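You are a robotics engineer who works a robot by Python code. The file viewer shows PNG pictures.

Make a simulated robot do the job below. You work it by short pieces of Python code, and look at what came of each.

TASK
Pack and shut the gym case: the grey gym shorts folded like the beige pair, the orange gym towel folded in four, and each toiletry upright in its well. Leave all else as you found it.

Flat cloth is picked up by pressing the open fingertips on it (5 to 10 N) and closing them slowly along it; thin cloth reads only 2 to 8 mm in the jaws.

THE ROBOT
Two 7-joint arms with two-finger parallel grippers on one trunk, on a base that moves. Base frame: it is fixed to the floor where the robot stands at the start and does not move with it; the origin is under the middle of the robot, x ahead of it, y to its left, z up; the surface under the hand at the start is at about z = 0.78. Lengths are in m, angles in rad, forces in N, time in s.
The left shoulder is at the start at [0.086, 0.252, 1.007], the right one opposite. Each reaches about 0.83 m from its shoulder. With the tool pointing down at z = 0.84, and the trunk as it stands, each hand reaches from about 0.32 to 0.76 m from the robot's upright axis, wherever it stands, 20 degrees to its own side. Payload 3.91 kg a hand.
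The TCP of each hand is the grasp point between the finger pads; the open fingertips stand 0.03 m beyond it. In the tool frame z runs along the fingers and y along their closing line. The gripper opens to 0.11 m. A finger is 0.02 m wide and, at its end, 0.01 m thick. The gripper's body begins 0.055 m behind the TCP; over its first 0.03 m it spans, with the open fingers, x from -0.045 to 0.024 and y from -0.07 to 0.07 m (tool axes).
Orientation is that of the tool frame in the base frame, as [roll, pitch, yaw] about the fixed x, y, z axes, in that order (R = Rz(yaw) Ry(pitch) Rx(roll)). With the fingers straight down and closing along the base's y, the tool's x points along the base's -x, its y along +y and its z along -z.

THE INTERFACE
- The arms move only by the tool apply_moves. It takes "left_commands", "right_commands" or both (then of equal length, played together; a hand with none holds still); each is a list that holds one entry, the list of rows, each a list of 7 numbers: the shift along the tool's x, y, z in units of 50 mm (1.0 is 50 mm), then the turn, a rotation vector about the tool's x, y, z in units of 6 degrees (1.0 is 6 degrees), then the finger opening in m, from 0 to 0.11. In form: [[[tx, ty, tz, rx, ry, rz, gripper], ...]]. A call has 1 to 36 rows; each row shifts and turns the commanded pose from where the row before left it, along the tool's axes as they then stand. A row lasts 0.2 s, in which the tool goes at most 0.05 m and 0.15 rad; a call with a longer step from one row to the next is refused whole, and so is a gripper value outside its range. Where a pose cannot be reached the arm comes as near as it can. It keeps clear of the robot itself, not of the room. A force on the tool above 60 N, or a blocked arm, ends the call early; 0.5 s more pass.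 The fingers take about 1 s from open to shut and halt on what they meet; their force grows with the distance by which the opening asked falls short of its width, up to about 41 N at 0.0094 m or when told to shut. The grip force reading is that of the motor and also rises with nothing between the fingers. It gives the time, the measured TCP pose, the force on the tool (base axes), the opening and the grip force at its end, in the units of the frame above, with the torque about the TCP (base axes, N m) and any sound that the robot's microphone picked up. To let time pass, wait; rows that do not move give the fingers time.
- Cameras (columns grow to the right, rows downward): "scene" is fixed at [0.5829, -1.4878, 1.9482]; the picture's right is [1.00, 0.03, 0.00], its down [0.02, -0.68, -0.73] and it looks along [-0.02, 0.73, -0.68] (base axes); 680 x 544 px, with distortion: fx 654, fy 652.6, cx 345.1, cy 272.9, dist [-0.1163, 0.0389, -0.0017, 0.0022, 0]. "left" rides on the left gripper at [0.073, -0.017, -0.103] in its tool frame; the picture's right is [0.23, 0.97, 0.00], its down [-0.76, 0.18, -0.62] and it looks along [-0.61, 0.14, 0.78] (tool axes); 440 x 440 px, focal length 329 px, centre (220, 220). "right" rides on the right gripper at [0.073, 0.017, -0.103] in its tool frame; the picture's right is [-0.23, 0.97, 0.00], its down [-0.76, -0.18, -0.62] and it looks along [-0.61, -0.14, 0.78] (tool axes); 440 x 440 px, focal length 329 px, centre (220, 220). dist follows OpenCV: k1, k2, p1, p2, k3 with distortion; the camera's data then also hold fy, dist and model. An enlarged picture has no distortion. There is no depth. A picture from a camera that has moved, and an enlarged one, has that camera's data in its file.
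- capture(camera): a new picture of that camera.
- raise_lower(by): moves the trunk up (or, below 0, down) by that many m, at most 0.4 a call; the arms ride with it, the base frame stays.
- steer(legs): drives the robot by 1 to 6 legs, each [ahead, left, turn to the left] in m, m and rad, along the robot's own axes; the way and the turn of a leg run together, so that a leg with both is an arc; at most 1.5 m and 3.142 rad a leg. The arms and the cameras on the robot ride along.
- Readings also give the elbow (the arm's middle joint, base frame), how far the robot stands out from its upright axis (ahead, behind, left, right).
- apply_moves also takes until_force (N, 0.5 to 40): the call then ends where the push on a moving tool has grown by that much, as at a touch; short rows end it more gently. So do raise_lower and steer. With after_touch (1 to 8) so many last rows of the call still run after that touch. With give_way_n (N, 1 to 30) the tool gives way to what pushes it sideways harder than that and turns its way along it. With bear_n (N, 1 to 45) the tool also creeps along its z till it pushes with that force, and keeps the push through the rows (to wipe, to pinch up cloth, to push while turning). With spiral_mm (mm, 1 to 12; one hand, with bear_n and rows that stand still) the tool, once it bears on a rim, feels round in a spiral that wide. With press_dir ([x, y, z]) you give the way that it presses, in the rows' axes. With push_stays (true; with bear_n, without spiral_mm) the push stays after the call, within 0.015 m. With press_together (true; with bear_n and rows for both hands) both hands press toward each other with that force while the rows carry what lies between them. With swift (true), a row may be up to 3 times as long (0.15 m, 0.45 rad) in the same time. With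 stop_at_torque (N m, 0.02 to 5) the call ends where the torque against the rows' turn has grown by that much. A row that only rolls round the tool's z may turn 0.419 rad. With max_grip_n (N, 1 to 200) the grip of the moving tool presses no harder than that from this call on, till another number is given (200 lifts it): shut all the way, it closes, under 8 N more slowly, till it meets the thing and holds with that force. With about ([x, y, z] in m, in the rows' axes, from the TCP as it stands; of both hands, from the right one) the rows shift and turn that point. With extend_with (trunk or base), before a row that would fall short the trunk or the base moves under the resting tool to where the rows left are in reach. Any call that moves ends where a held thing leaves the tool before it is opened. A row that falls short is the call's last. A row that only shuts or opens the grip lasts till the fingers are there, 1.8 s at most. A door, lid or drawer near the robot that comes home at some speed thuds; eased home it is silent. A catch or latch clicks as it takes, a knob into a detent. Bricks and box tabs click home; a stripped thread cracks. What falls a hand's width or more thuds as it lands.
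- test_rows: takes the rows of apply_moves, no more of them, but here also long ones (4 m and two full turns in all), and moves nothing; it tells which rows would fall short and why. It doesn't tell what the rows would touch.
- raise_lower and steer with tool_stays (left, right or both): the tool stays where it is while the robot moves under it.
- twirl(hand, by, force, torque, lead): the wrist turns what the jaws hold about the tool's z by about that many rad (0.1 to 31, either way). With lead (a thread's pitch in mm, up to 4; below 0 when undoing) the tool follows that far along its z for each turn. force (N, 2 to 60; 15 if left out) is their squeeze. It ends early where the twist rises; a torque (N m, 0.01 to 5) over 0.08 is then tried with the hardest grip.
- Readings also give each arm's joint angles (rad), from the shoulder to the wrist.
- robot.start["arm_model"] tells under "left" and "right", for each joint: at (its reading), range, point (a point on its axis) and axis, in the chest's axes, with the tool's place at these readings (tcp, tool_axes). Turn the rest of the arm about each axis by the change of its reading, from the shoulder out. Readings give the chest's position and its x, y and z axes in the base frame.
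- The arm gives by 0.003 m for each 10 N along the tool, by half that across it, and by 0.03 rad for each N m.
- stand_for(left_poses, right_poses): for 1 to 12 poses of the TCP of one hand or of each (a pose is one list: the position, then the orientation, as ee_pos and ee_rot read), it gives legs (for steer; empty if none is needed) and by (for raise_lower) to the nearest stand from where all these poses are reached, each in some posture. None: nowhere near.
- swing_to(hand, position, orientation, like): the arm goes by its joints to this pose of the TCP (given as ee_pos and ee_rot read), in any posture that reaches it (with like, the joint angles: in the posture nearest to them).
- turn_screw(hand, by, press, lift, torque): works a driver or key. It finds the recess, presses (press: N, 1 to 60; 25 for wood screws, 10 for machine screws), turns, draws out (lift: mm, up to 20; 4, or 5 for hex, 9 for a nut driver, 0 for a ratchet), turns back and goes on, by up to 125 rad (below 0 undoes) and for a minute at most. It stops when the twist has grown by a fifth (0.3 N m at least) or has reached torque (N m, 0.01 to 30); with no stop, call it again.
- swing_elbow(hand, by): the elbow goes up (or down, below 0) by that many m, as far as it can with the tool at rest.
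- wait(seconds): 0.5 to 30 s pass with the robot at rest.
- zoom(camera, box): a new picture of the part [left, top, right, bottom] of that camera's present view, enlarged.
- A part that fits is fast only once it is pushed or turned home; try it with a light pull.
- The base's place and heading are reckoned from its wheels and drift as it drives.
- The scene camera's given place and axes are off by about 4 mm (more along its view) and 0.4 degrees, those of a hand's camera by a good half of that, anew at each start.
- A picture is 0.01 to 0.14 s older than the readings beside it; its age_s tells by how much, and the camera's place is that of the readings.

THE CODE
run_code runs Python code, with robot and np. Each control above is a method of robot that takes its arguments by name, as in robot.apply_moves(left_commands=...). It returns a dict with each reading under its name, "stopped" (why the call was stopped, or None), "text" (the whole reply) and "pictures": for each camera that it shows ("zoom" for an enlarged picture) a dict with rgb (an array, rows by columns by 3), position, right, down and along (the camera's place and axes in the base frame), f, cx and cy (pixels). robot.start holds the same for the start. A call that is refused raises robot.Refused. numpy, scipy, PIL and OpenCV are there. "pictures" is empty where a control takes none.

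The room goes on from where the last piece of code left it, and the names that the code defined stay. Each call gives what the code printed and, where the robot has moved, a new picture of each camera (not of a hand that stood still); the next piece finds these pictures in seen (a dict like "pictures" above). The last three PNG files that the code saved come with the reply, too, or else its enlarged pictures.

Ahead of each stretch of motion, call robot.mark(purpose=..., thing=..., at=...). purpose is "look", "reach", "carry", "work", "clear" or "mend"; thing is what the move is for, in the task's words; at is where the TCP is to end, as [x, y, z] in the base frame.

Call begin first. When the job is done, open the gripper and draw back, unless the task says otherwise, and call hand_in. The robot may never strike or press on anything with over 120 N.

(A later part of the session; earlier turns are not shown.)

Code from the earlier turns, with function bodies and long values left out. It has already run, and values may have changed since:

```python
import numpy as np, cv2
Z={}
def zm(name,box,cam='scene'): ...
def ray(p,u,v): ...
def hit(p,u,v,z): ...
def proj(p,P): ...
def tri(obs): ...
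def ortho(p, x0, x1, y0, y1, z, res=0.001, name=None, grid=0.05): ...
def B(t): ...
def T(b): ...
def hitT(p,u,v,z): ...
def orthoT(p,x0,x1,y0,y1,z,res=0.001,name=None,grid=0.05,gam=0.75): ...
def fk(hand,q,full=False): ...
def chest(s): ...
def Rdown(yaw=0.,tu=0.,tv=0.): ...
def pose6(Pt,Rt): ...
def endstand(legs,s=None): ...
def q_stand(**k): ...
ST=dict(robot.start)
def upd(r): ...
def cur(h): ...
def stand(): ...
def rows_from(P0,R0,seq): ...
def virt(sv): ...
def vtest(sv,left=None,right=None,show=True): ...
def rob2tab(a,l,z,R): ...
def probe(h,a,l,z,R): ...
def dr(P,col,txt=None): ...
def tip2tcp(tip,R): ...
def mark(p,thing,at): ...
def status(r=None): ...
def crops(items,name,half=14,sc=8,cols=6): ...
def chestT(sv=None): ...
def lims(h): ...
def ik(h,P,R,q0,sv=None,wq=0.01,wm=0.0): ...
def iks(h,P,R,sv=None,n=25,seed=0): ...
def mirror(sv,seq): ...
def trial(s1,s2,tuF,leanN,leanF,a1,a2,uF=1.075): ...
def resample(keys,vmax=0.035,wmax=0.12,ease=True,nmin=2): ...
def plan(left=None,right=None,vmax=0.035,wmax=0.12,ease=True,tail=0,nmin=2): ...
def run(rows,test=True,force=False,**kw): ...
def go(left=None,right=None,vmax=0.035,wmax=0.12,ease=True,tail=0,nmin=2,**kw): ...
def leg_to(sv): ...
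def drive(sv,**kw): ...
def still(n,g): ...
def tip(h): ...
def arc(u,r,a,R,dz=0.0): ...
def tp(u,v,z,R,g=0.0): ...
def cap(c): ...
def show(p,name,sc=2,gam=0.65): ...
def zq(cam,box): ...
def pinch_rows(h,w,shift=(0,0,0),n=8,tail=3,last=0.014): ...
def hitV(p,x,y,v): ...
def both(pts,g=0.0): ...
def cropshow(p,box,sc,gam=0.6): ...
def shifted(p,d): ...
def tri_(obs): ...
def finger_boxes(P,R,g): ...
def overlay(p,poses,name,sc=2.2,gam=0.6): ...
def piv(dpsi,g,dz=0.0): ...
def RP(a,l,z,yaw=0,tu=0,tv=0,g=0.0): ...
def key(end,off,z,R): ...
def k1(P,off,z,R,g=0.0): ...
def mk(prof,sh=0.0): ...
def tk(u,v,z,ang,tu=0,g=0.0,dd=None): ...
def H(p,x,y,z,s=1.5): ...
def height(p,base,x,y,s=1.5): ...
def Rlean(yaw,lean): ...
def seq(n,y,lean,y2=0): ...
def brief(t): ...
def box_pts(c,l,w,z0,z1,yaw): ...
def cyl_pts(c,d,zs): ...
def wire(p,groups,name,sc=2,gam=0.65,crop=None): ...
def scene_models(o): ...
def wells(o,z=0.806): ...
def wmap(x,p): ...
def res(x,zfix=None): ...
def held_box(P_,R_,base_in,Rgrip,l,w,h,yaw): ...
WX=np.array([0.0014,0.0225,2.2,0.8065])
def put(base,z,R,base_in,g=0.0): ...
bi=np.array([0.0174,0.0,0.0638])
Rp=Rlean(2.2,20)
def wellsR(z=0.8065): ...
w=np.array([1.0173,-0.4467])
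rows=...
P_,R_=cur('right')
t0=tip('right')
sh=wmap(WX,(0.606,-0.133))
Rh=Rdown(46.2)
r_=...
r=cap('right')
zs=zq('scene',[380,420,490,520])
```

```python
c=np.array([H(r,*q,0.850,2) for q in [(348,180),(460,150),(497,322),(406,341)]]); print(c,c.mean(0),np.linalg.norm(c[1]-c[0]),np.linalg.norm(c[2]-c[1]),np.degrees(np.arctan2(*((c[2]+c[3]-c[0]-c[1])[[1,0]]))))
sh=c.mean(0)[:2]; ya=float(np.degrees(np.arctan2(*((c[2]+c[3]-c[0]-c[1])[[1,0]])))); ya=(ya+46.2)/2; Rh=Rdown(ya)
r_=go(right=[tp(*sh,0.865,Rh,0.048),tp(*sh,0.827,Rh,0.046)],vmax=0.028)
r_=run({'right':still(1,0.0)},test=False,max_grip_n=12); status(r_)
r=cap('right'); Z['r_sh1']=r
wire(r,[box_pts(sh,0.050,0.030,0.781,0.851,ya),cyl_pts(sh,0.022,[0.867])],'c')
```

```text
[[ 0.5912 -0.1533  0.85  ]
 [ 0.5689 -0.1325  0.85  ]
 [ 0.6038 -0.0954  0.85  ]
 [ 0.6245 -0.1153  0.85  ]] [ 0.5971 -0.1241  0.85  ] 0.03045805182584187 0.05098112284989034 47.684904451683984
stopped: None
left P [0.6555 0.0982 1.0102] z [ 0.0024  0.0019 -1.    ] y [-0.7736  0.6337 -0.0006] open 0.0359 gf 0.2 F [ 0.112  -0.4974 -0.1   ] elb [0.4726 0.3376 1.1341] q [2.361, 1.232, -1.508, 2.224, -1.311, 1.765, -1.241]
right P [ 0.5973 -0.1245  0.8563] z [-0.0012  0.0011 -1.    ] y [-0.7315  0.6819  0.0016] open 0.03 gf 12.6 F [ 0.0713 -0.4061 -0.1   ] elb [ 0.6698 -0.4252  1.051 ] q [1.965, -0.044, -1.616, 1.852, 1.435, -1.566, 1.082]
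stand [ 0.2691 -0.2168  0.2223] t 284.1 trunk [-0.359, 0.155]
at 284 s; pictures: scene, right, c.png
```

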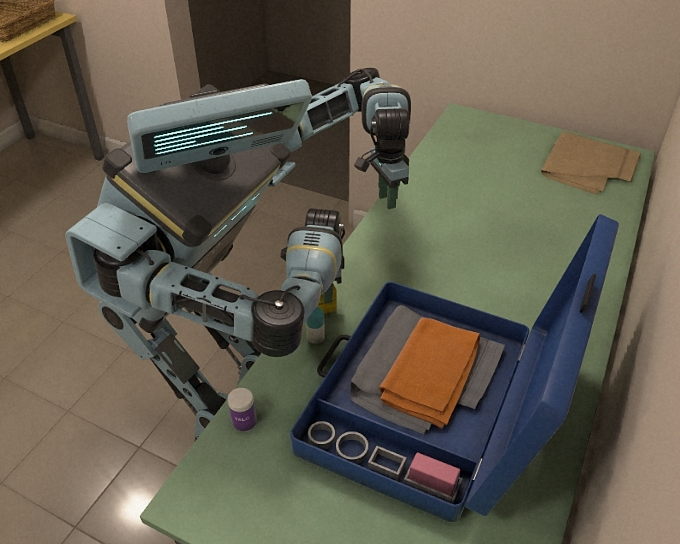

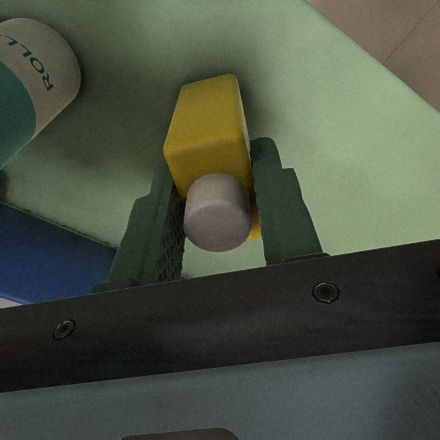

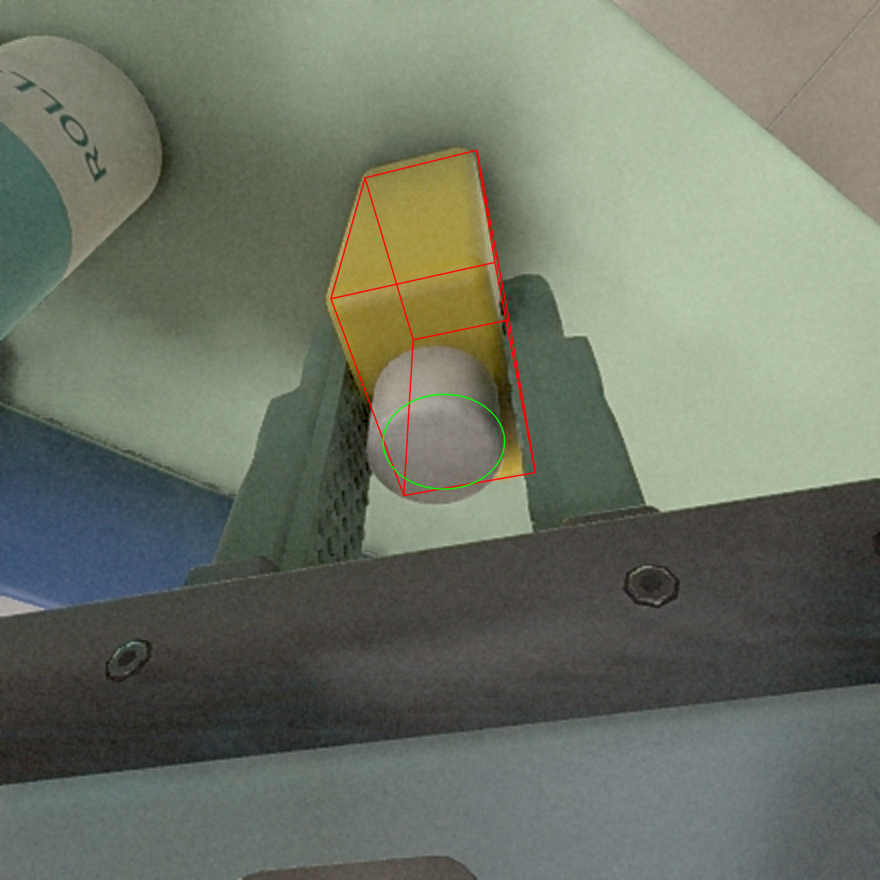

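```python
bi=np.array([0.001,-0.0005,0.0755]); Rp=Rdown(2.2); w=np.array([0.9190,-0.4502])
mark('carry','shampoo',[w[0],w[1],0.862])
r_=go(right=[put(sh+[0.003,0],0.84,Rh,bi),put(sh+[0.05,-0.025],0.885,Rdown(42),bi),put(w+[-0.05,0.05],0.875,Rdown(8),bi),put(w,0.842,Rp,bi),put(w,0.812,Rp,bi)],vmax=0.04,wmax=0.13); status(r_)
r=cap('right'); P_,R_=cur('right'); print('base',P_+R_@bi)
zr=zq('right',[130,20,310,200]); wire(zr,wellsR()+[held_box(P_,R_,bi,Rdown(0),0.050,0.030,0.07,0)],'c')
zs=zq('scene',[345,420,445,500]); show(zs,'a',1.5)
```

```text
stopped: None
left P [0.6556 0.0983 1.0102] z [ 0.0024  0.0019 -1.    ] y [-0.7736  0.6337 -0.0006] open 0.0359 gf 0.0 F [-0.2741 -0.122  -0.2   ] elb [0.4725 0.3375 1.1331] q [2.363, 1.232, -1.506, 2.224, -1.309, 1.766, -1.241]
right P [ 0.9197 -0.4501  0.8889] z [ 0.0081 -0.0013 -1.    ] y [-0.0423  0.9991 -0.0016] open 0.03 gf 12.2 F [ 0.3047 -0.1927 -1.1   ] elb [ 0.6483 -0.6013  1.0739] q [2.019, 0.492, -1.47, 1.101, 1.475, -1.592, 0.565]
stand [ 0.2691 -0.2168  0.2223] t 287.8 trunk [-0.359, 0.155]
base [ 0.9193 -0.4508  0.8134]
at 288 s; pictures: scene, right, c.png, a.png
```

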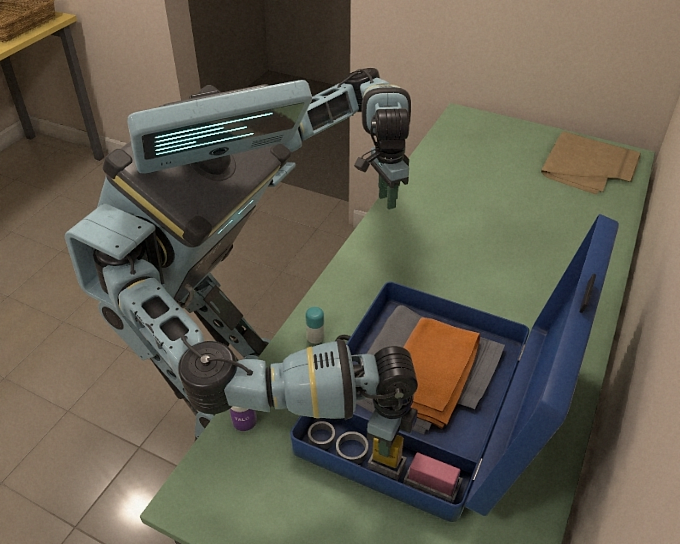

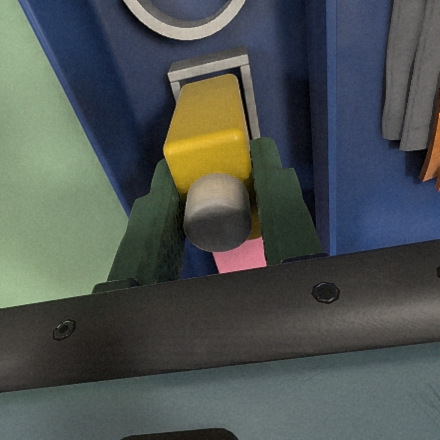

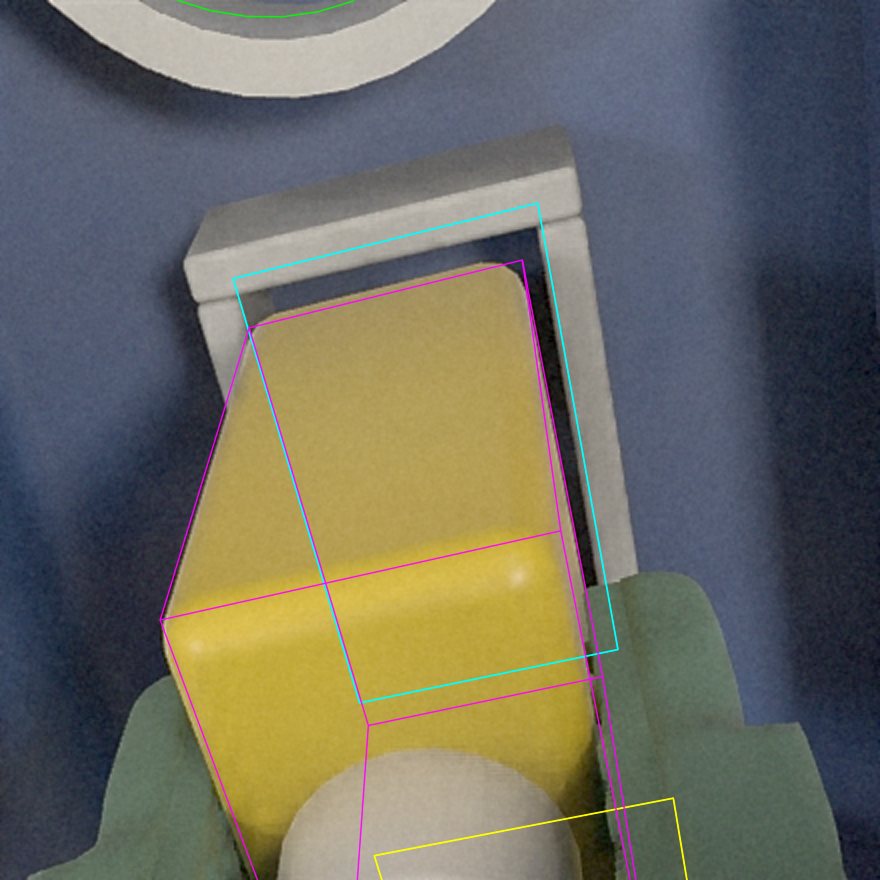

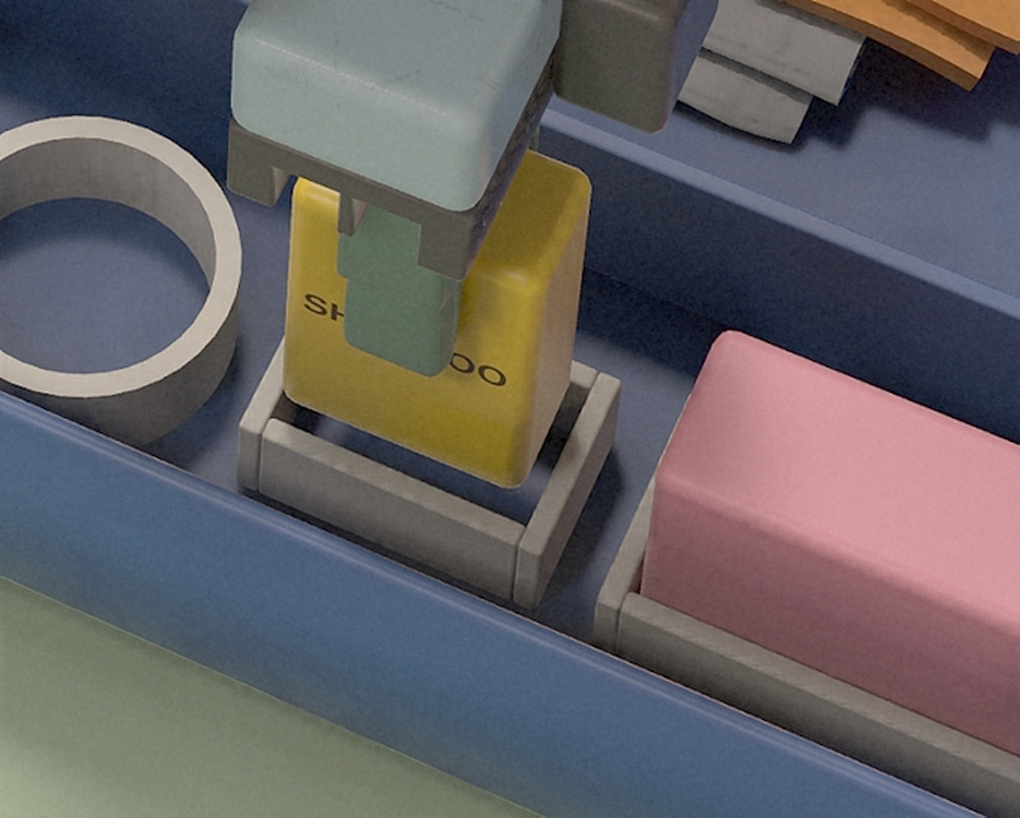

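```python
w=np.array([0.9207,-0.4501])
rows={'right':rows_from(*cur('right'),[put(w,z,Rp,bi) for z in (0.811,0.806,0.801,0.796,0.791,0.787,0.784,0.780)])}
r_=run(rows,until_force=5); status(r_)
P_,R_=cur('right'); print('base',P_+R_@bi)
zr=zq('right',[130,20,310,200]); show(zr,'c',1.5)
zs=zq('scene',[345,420,445,500]); show(zs,'a',1.2)
```

```text
STOPPED stopped in row 8 (right hand): the force on the tool changed by as much as was asked; the commanded pose now lies on the row's line, as far along as the tool got
stopped: stopped in row 8 (right hand): the force on the tool changed by as much as was asked; the commanded pose now lies on the row's line, as far along as the tool got
left P [0.6554 0.0984 1.0102] z [ 0.0024  0.0019 -1.    ] y [-0.7736  0.6337 -0.0006] open 0.0359 gf 0.0 F [-0.2234  0.01    0.    ] elb [0.4725 0.3375 1.1331] q [2.363, 1.232, -1.506, 2.224, -1.309, 1.766, -1.241]
right P [ 0.9215 -0.4492  0.8629] z [-0.0041  0.0015 -1.    ] y [-0.0333  0.9994  0.0016] open 0.03 gf 12.2 F [-0.3554  0.0607  0.6   ] elb [ 0.6503 -0.5951  1.06  ] q [1.974, 0.475, -1.466, 1.063, 1.456, -1.56, 0.555]
stand [ 0.2691 -0.2168  0.2223] t 289.9 trunk [-0.359, 0.155]
base [ 0.9202 -0.4497  0.7874]
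at 290 s; pictures: scene, right, c.png, a.png
```

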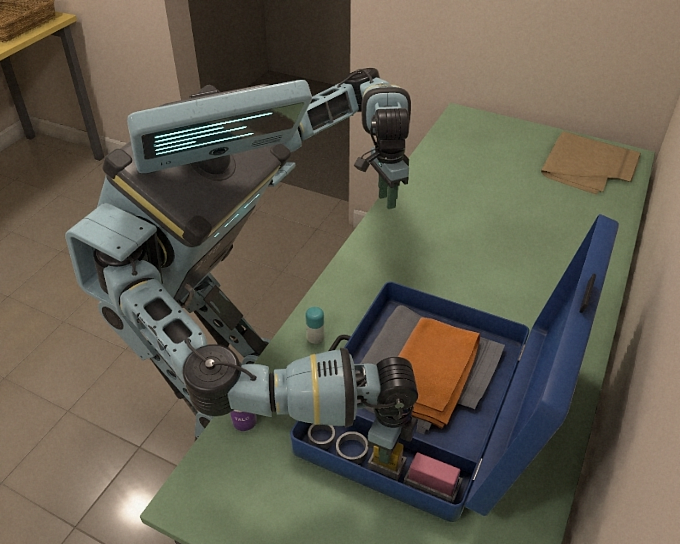

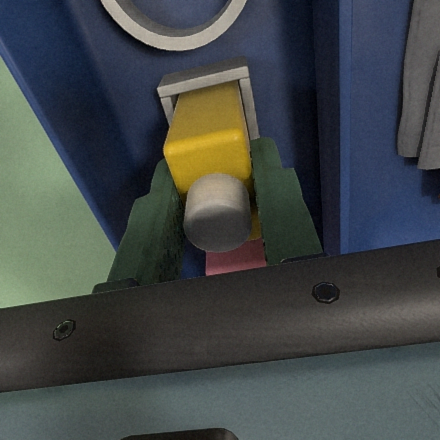

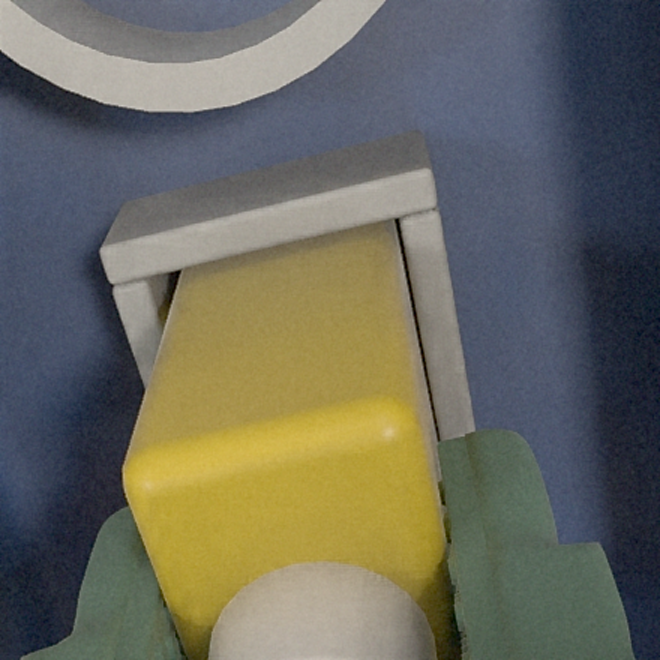

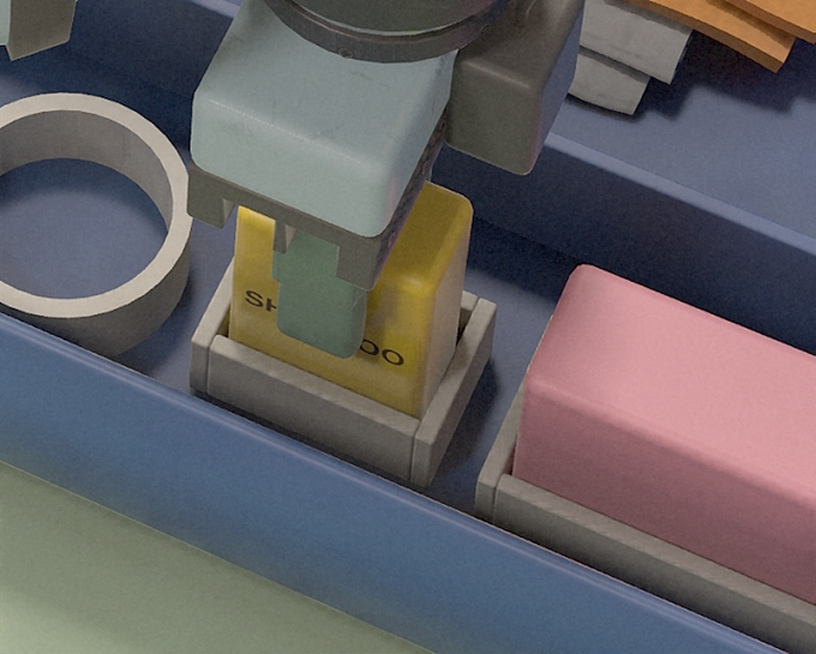

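```python
mark('clear','shampoo',[0.92,-0.45,0.93])
r_=run({'right':still(1,0.042)},test=False)
t0=tip('right'); ta=wmap(WX,(0.602,-0.502)); print(ta)
mark('reach','talc',[ta[0],ta[1],0.868])
r_=go(right=[tp(t0[0],t0[1],0.885,Rp,0.042),tp(0.86,-0.457,0.915,Rp,0.05),tp(0.66,-0.484,0.918,Rp,0.07),tp(ta[0],ta[1],0.892,Rp,0.074)],vmax=0.045,wmax=0.13); status(r_)
r=cap('right'); Z['r_ta0']=r
wire(r,[cyl_pts(ta,0.051,[0.781,0.864])],'c')
zs=zq('scene',[300,400,480,520]); show(zs,'a',1.2)
```

```text
[ 0.6048 -0.4915]
stopped: None
left P [0.6554 0.0984 1.0103] z [ 0.0024  0.0019 -1.    ] y [-0.7736  0.6337 -0.0006] open 0.0359 gf 0.1 F [ 0.0507  0.132  -0.3   ] elb [0.4725 0.3375 1.134 ] q [2.36, 1.232, -1.508, 2.224, -1.311, 1.763, -1.241]
right P [ 0.6043 -0.4921  0.9211] z [-0.      0.0006 -1.    ] y [-0.0403  0.9992  0.0006] open 0.074 gf 0.0 F [ 0.3961 -0.152   0.    ] elb [ 0.4822 -0.7735  1.0809] q [1.943, 1.227, -1.34, 2.487, 1.607, -1.665, 1.22]
stand [ 0.2691 -0.2168  0.2223] t 293.1 trunk [-0.359, 0.155]
at 293 s; pictures: scene, right, c.png, a.png
```

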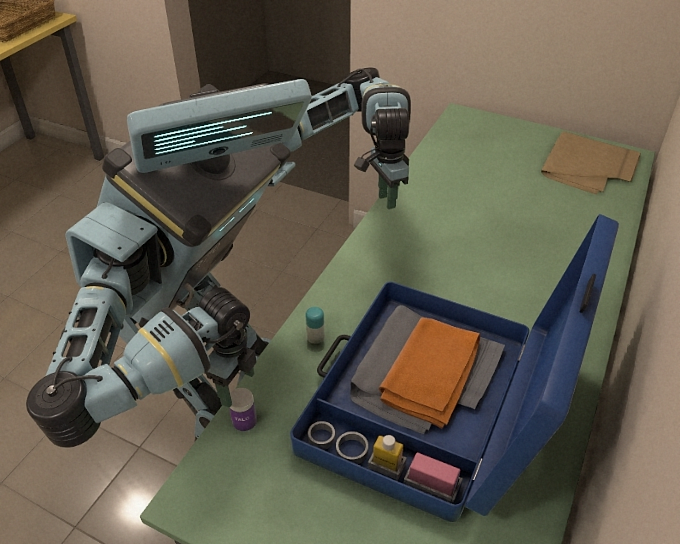

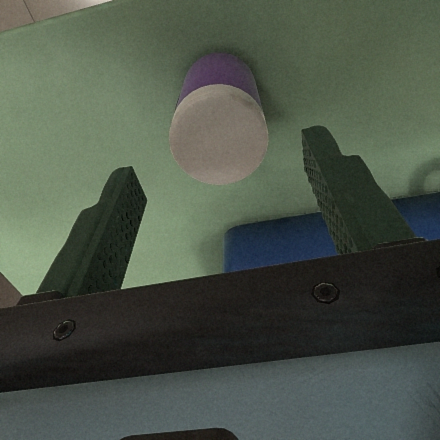

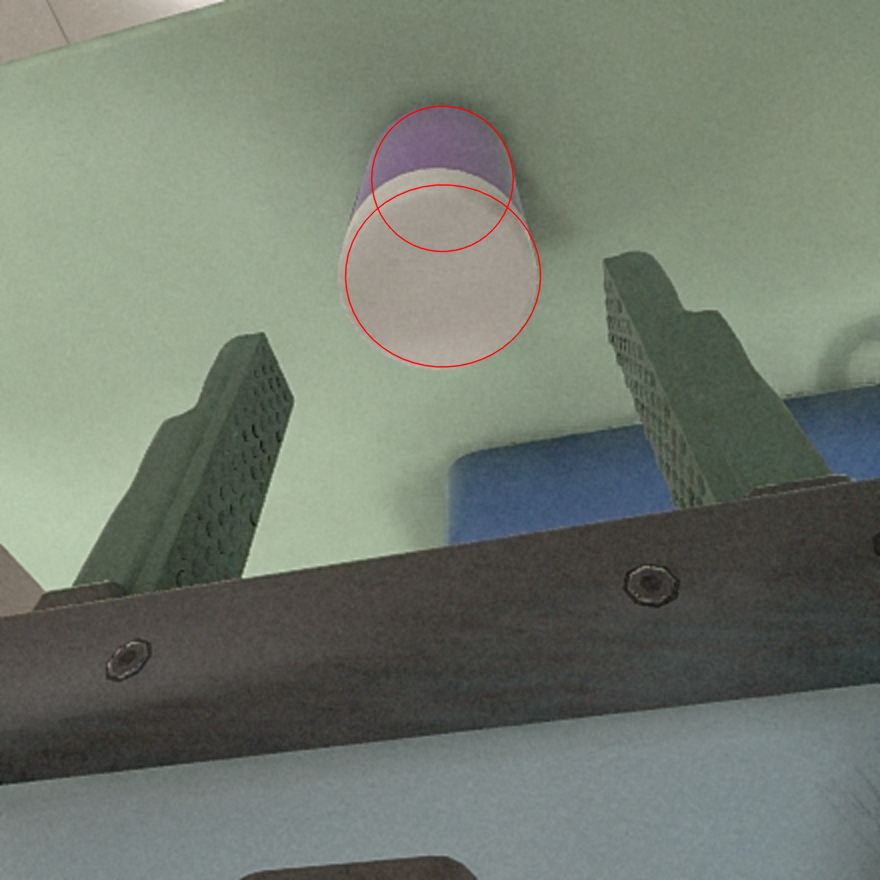

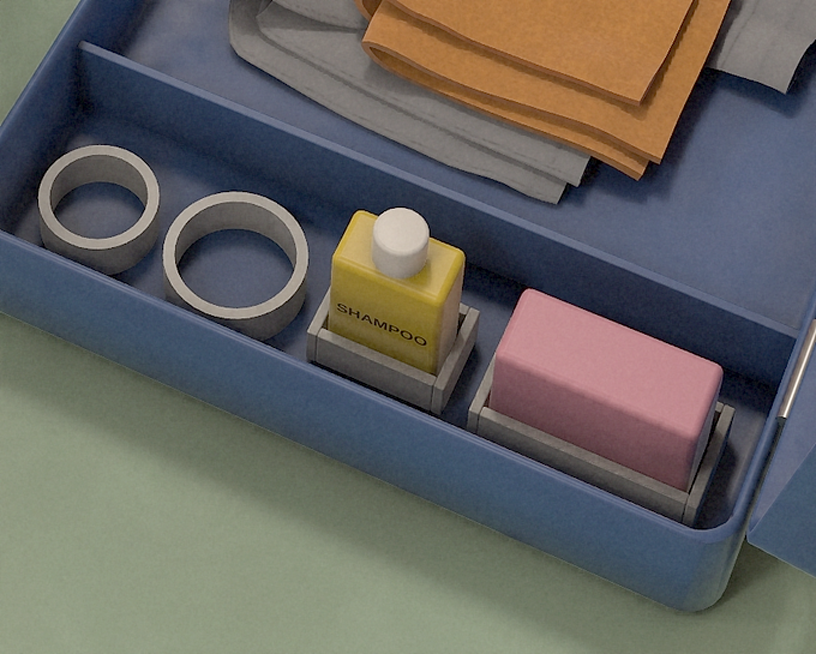

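```python
ta=np.array([0.6048,-0.4924])
r_=go(right=[tp(*ta,0.838,Rp,0.068)],vmax=0.025)
r_=run({'right':still(1,0.0)},test=False,max_grip_n=12); status(r_)
r=cap('right'); Z['r_ta1']=r
P_,R_=cur('right'); bi=R_.T@(np.array([*ta,0.781])-P_); print(bi)
wire(r,[cyl_pts(ta,0.051,[0.781,0.864])],'b')
assert 0.045<ST['right_opening']<0.056
w=np.array([0.8432,-0.4530])
mark('carry','talc',[w[0],w[1],0.874])
r_=go(right=[put(ta+[0.005,0],0.835,Rp,bi),put(ta+[0.06,0.012],0.872,Rp,bi),put(w+[-0.04,-0.003],0.872,Rp,bi),put(w,0.842,Rp,bi),put(w,0.811,Rp,bi)],vmax=0.04,wmax=0.13); status(r_)
r=cap('right'); P_,R_=cur('right'); b=P_+R_@bi; print('base',b)
zr=zq('right',[120,10,320,210]); wire(zr,wellsR()+[cyl_pts(b,0.051,[b[2]])],'c')
zs=zq('scene',[305,405,405,485]); show(zs,'a',1.5)
```

```text
stopped: None
left P [0.6555 0.0983 1.0102] z [ 0.0024  0.0019 -1.    ] y [-0.7736  0.6337 -0.0006] open 0.0359 gf 0.1 F [-0.0307  0.3147 -0.2   ] elb [0.4726 0.3375 1.1331] q [2.365, 1.23, -1.504, 2.224, -1.307, 1.766, -1.241]
right P [ 0.6049 -0.4923  0.8682] z [-0.0031  0.0015 -1.    ] y [-0.0403  0.9992  0.0016] open 0.0511 gf 11.3 F [ 0.0813 -0.1827  0.2   ] elb [ 0.4794 -0.774   1.066 ] q [1.869, 1.23, -1.471, 2.475, 1.436, -1.559, 1.206]
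stand [ 0.2691 -0.2168  0.2223] t 295.9 trunk [-0.359, 0.155]
[-0.0001 -0.0002  0.0872]
stopped: None
left P [0.6555 0.0983 1.0103] z [ 0.0024  0.0019 -1.    ] y [-0.7736  0.6337 -0.0006] open 0.0359 gf 0.1 F [-0.2234  0.01    0.    ] elb [0.4726 0.3375 1.1331] q [2.365, 1.23, -1.504, 2.224, -1.307, 1.768, -1.241]
right P [ 0.8434 -0.4528  0.8989] z [ 0.0021 -0.0015 -1.    ] y [-0.0403  0.9992 -0.0016] open 0.0511 gf 12.0 F [ 0.5381  0.0207 -0.9   ] elb [ 0.6161 -0.6604  1.0689] q [1.988, 0.696, -1.424, 1.541, 1.482, -1.644, 0.798]
stand [ 0.2691 -0.2167  0.2223] t 298.7 trunk [-0.359, 0.155]
base [ 0.8437 -0.4532  0.8117]
at 299 s; pictures: scene, right, b.png, c.png, a.png
```

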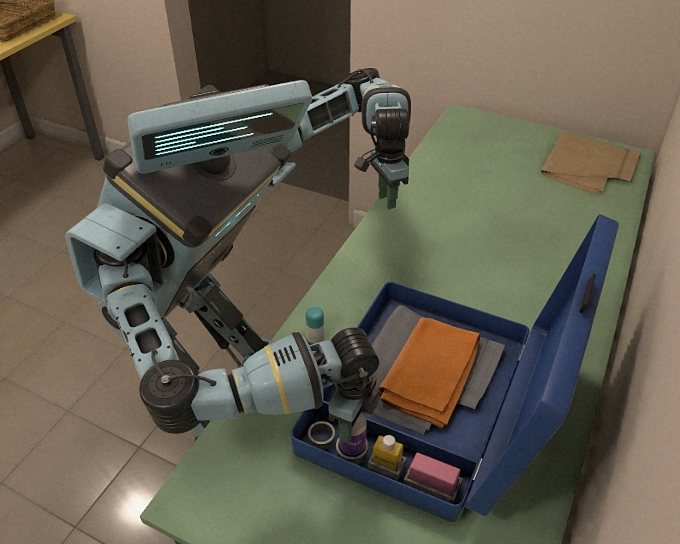

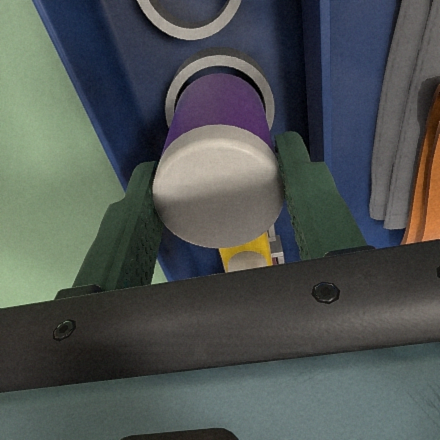

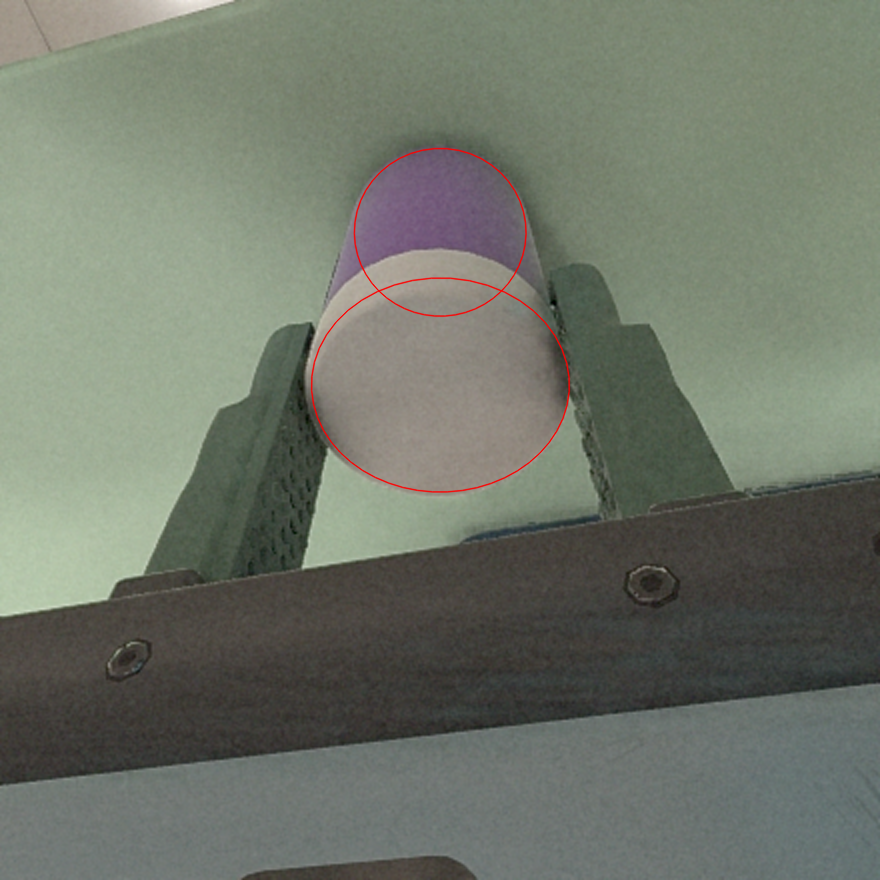

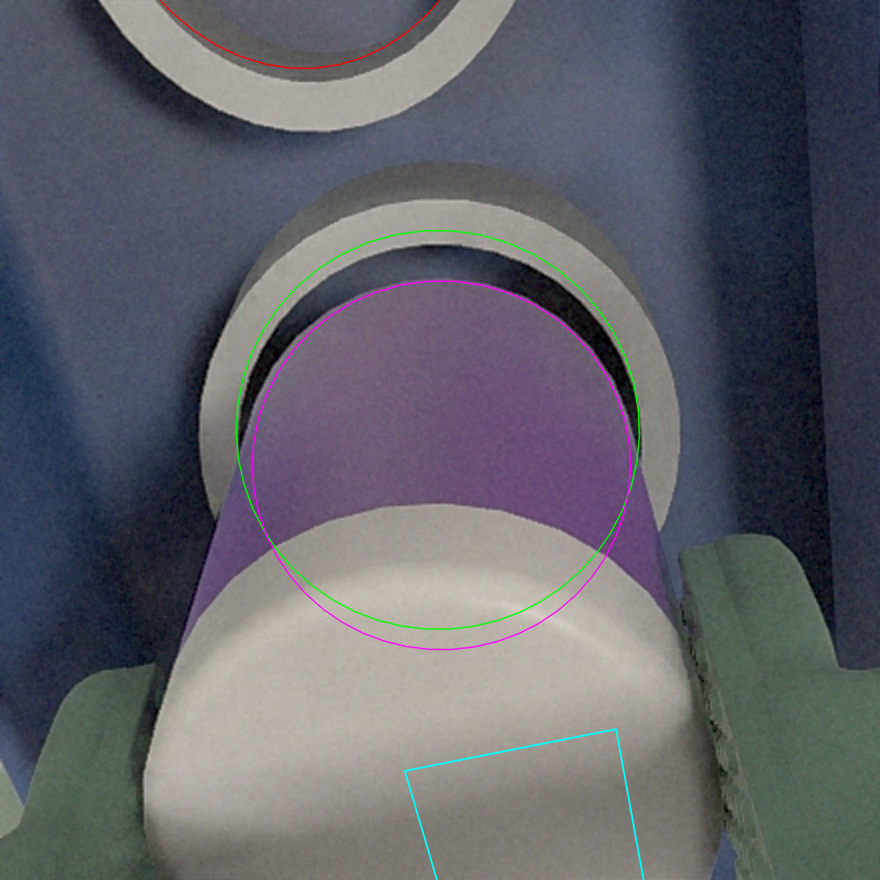

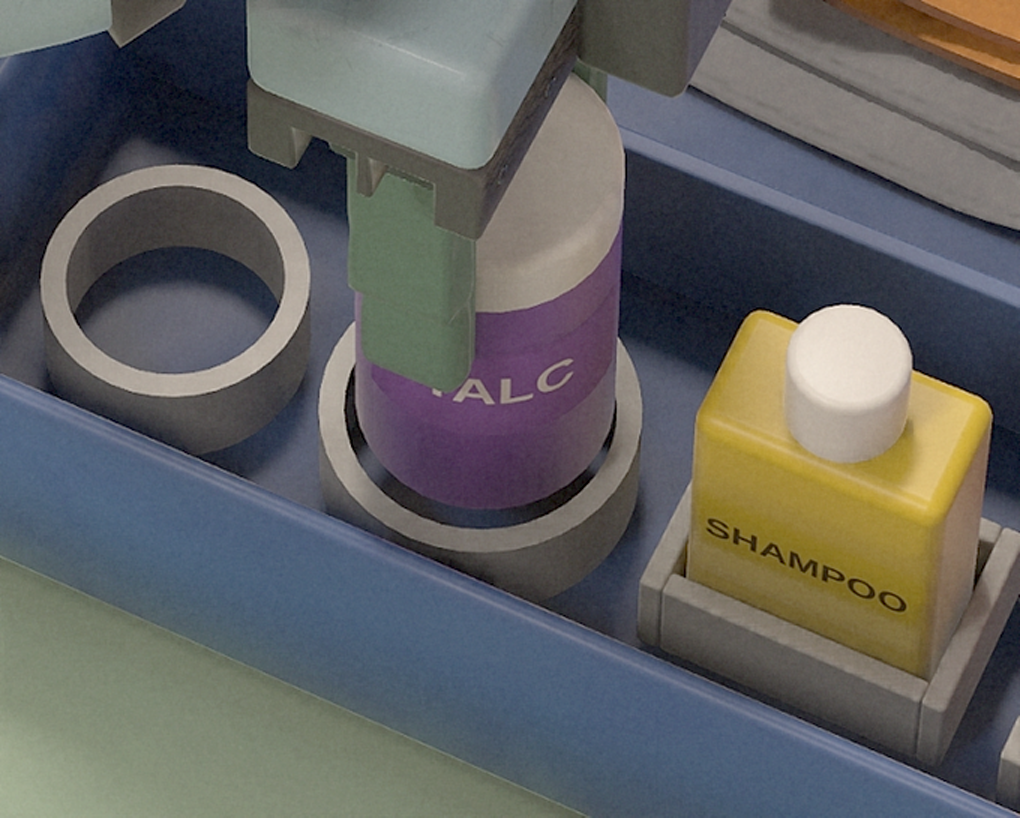

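```python
w=np.array([0.8430,-0.4530])
rows={'right':rows_from(*cur('right'),[put(w,z,Rp,bi) for z in (0.809,0.804,0.799,0.794,0.790,0.787,0.784,0.780)])}
r_=run(rows,until_force=5); status(r_)
P_,R_=cur('right'); print('base',P_+R_@bi)
zs=zq('scene',[305,405,405,485]); show(zs,'a',1.2)
```

```text
STOPPED stopped in row 8 (right hand): the force on the tool changed by as much as was asked; the commanded pose now lies on the row's line, as far along as the tool got
stopped: stopped in row 8 (right hand): the force on the tool changed by as much as was asked; the commanded pose now lies on the row's line, as far along as the tool got
left P [0.6556 0.0983 1.0107] z [ 0.0024  0.0019 -1.    ] y [-0.7736  0.6337 -0.0006] open 0.0359 gf 0.0 F [-0.132   0.0507  0.1   ] elb [0.4726 0.3374 1.134 ] q [2.361, 1.23, -1.508, 2.222, -1.309, 1.765, -1.241]
right P [ 0.8426 -0.4533  0.8737] z [ 0.003  -0.0015 -1.    ] y [-0.0313  0.9995 -0.0016] open 0.0511 gf 11.7 F [ 0.0407 -0.0914  0.    ] elb [ 0.6138 -0.6605  1.061 ] q [1.955, 0.698, -1.456, 1.538, 1.459, -1.592, 0.805]
stand [ 0.2691 -0.2167  0.2223] t 300.9 trunk [-0.36, 0.154]
base [ 0.843  -0.4536  0.7865]
at 301 s; pictures: scene, right, a.png
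```

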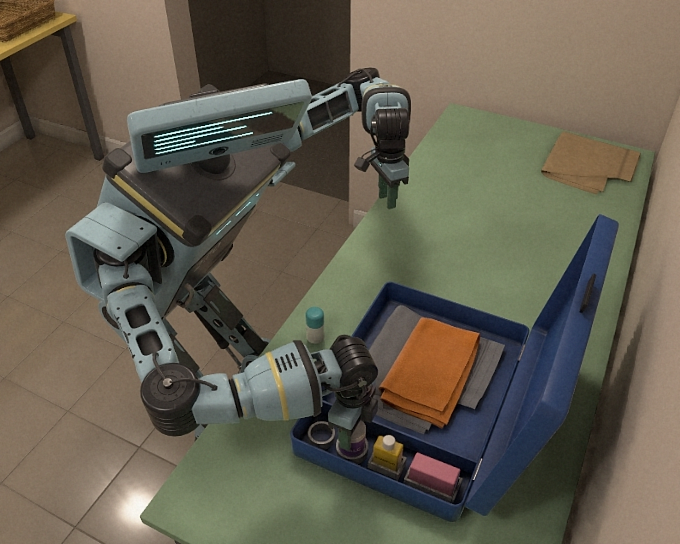

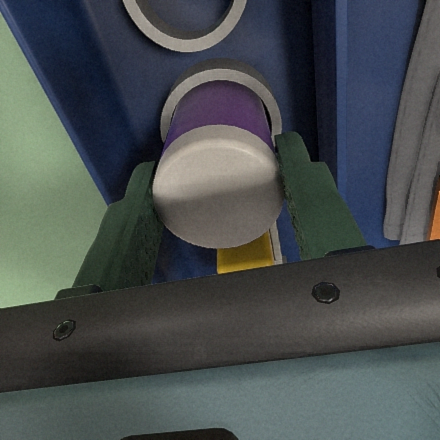

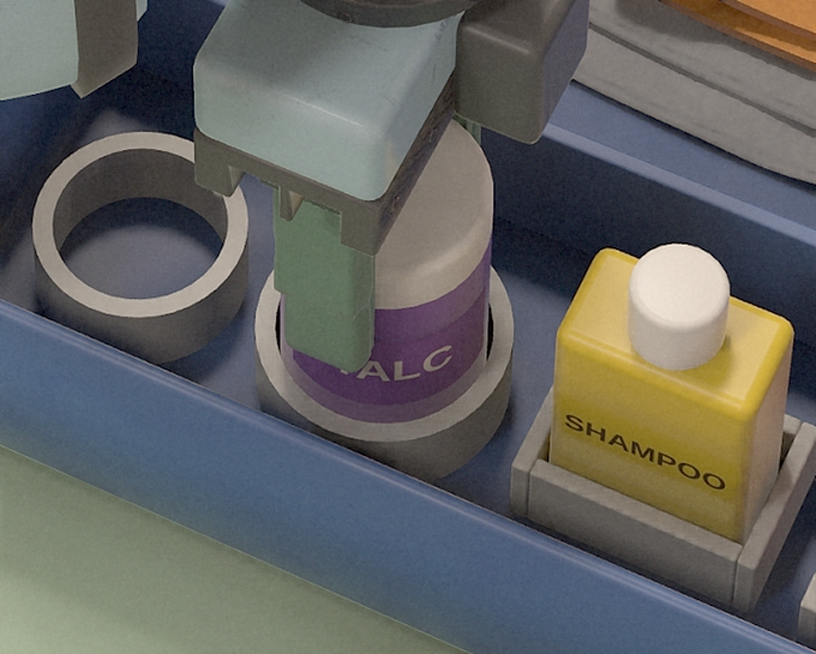

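```python
mark('clear','talc',[0.843,-0.453,0.93])
r_=run({'right':still(1,0.061)},test=False)
t0=tip('right'); ro=wmap(WX,(0.629,-0.229))+[0.001,-0.001]; print(ro)
Ro=Rdown(15)
mark('reach','roll-on',[ro[0],ro[1],0.868])
r_=go(right=[tp(t0[0],t0[1],0.885,Rp,0.061),tp(0.80,-0.41,0.915,Rdown(5),0.061),tp(0.66,-0.26,0.92,Rdown(13),0.063),tp(ro[0],ro[1],0.897,Ro,0.063)],vmax=0.045,wmax=0.13); status(r_)
r=cap('right'); Z['r_ro0']=r
wire(r,[cyl_pts(ro,0.0405,[0.781,0.832,0.86])],'c')
zs=zq('scene',[300,400,480,520]); show(zs,'a',1.2)
```

```text
[ 0.6223 -0.2187]
stopped: None
left P [0.6558 0.0981 1.0108] z [ 0.0024  0.0019 -1.    ] y [-0.7736  0.6337 -0.0006] open 0.0359 gf 0.1 F [-0.2234  0.01    0.    ] elb [0.4726 0.3374 1.134 ] q [2.363, 1.23, -1.506, 2.222, -1.307, 1.766, -1.241]
right P [ 0.6219 -0.2194  0.9272] z [-0.0029  0.003  -1.    ] y [-0.2593  0.9658  0.0036] open 0.0644 gf 0.2 F [ 0.0813 -0.1827 -0.3   ] elb [ 0.6717 -0.523   1.0799] q [2.039, 0.248, -1.449, 2.079, 1.576, -1.689, 1.569]
stand [ 0.2691 -0.2168  0.2223] t 304.1 trunk [-0.36, 0.154]
at 304 s; pictures: scene, right, c.png, a.png
```

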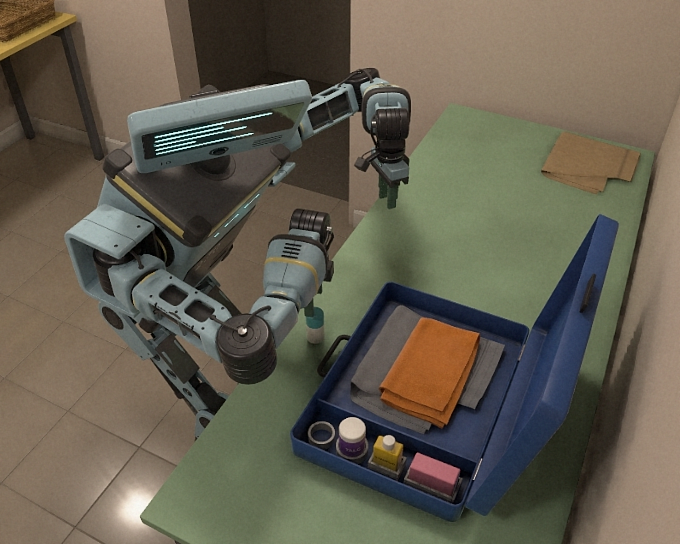

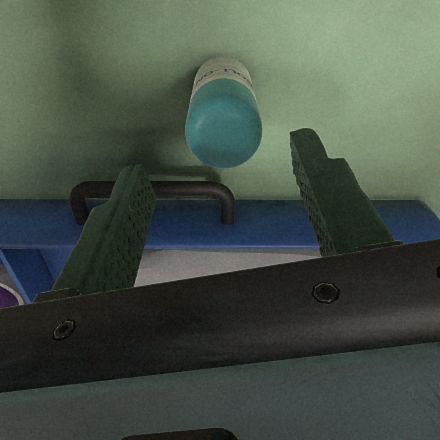

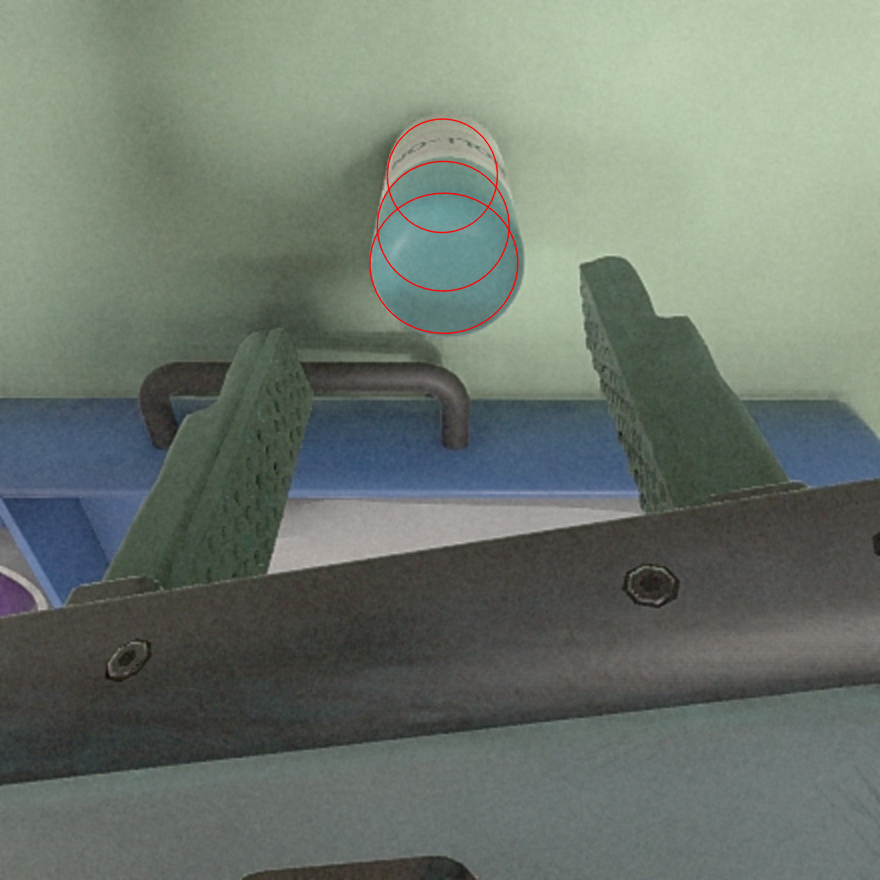

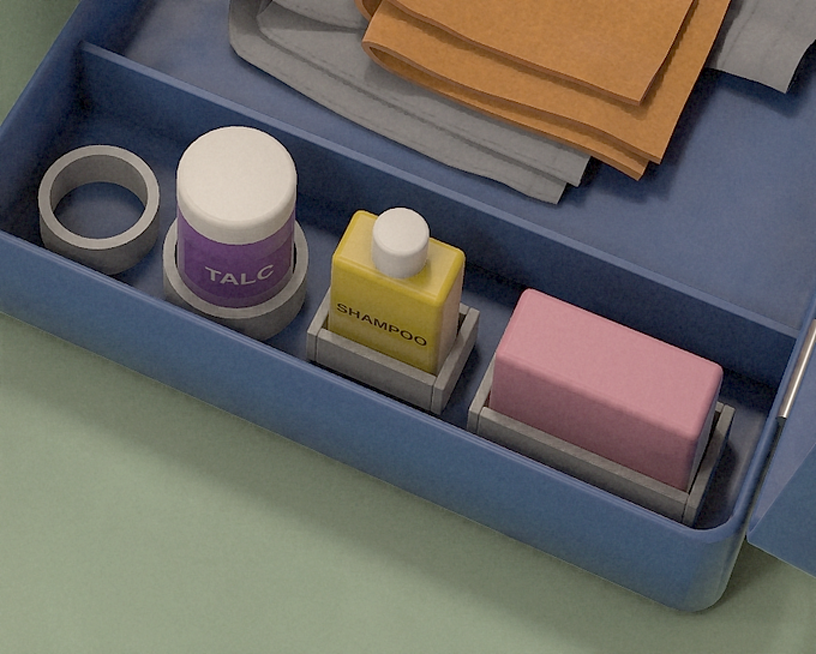

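```python
ro=np.array([0.6215,-0.2174])
r_=go(right=[tp(*ro,0.831,Ro,0.058)],vmax=0.025)
r_=run({'right':still(1,0.0)},test=False,max_grip_n=12); status(r_)
r=cap('right'); Z['r_ro1']=r
P_,R_=cur('right'); bi=R_.T@(np.array([*ro,0.781])-P_); print(bi)
wire(r,[cyl_pts(ro,0.041,[0.781,0.86])],'b')
assert 0.036<ST['right_opening']<0.046
w=np.array([0.7736,-0.4553])
mark('carry','roll-on',[w[0],w[1],0.867])
r_=go(right=[put(ro+[0.003,-0.005],0.835,Ro,bi),put(ro+[0.04,-0.06],0.872,Rdown(12),bi),put(w+[-0.02,0.035],0.872,Rdown(4),bi),put(w,0.842,Rp,bi),put(w,0.811,Rp,bi)],vmax=0.04,wmax=0.13); status(r_)
r=cap('right'); P_,R_=cur('right'); b=P_+R_@bi; print('base',b)
zr=zq('right',[120,10,320,210]); wire(zr,wellsR()+[cyl_pts(b,0.041,[b[2]])],'c')
zs=zq('scene',[280,395,380,475]); show(zs,'a',1.5)
```

```text
stopped: None
left P [0.6557 0.0982 1.0107] z [ 0.0024  0.0019 -1.    ] y [-0.7736  0.6337 -0.0006] open 0.0359 gf 0.0 F [ 0.1727 -0.142   0.    ] elb [0.4726 0.3374 1.134 ] q [2.363, 1.23, -1.506, 2.222, -1.307, 1.766, -1.241]
right P [ 0.6222 -0.218   0.8613] z [-0.0015 -0.0021 -1.    ] y [-0.2583  0.9661 -0.0016] open 0.0414 gf 10.8 F [ 0.1727 -0.142   0.2   ] elb [ 0.6673 -0.5225  1.041 ] q [1.93, 0.25, -1.56, 2.065, 1.415, -1.621, 1.553]
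stand [ 0.2691 -0.2168  0.2223] t 307.1 trunk [-0.36, 0.154]
[0.0003 0.0009 0.0803]
stopped: None
left P [0.6556 0.0979 1.0111] z [ 0.0024  0.0019 -1.    ] y [-0.7736  0.6337 -0.0006] open 0.0359 gf 0.1 F [-0.1827 -0.0813 -0.1   ] elb [0.4725 0.3375 1.1328] q [2.365, 1.23, -1.504, 2.222, -1.307, 1.768, -1.241]
right P [ 0.7742 -0.4563  0.8921] z [ 0.003  -0.0003 -1.    ] y [-0.0363  0.9993 -0.0004] open 0.0414 gf 11.7 F [-0.0914 -0.0407 -0.4   ] elb [ 0.5838 -0.699   1.064 ] q [1.953, 0.845, -1.422, 1.855, 1.489, -1.634, 0.967]
stand [ 0.2691 -0.2168  0.2223] t 310.0 trunk [-0.36, 0.154]
base [ 0.7741 -0.4555  0.8118]
at 310 s; pictures: scene, right, b.png, c.png, a.png
```

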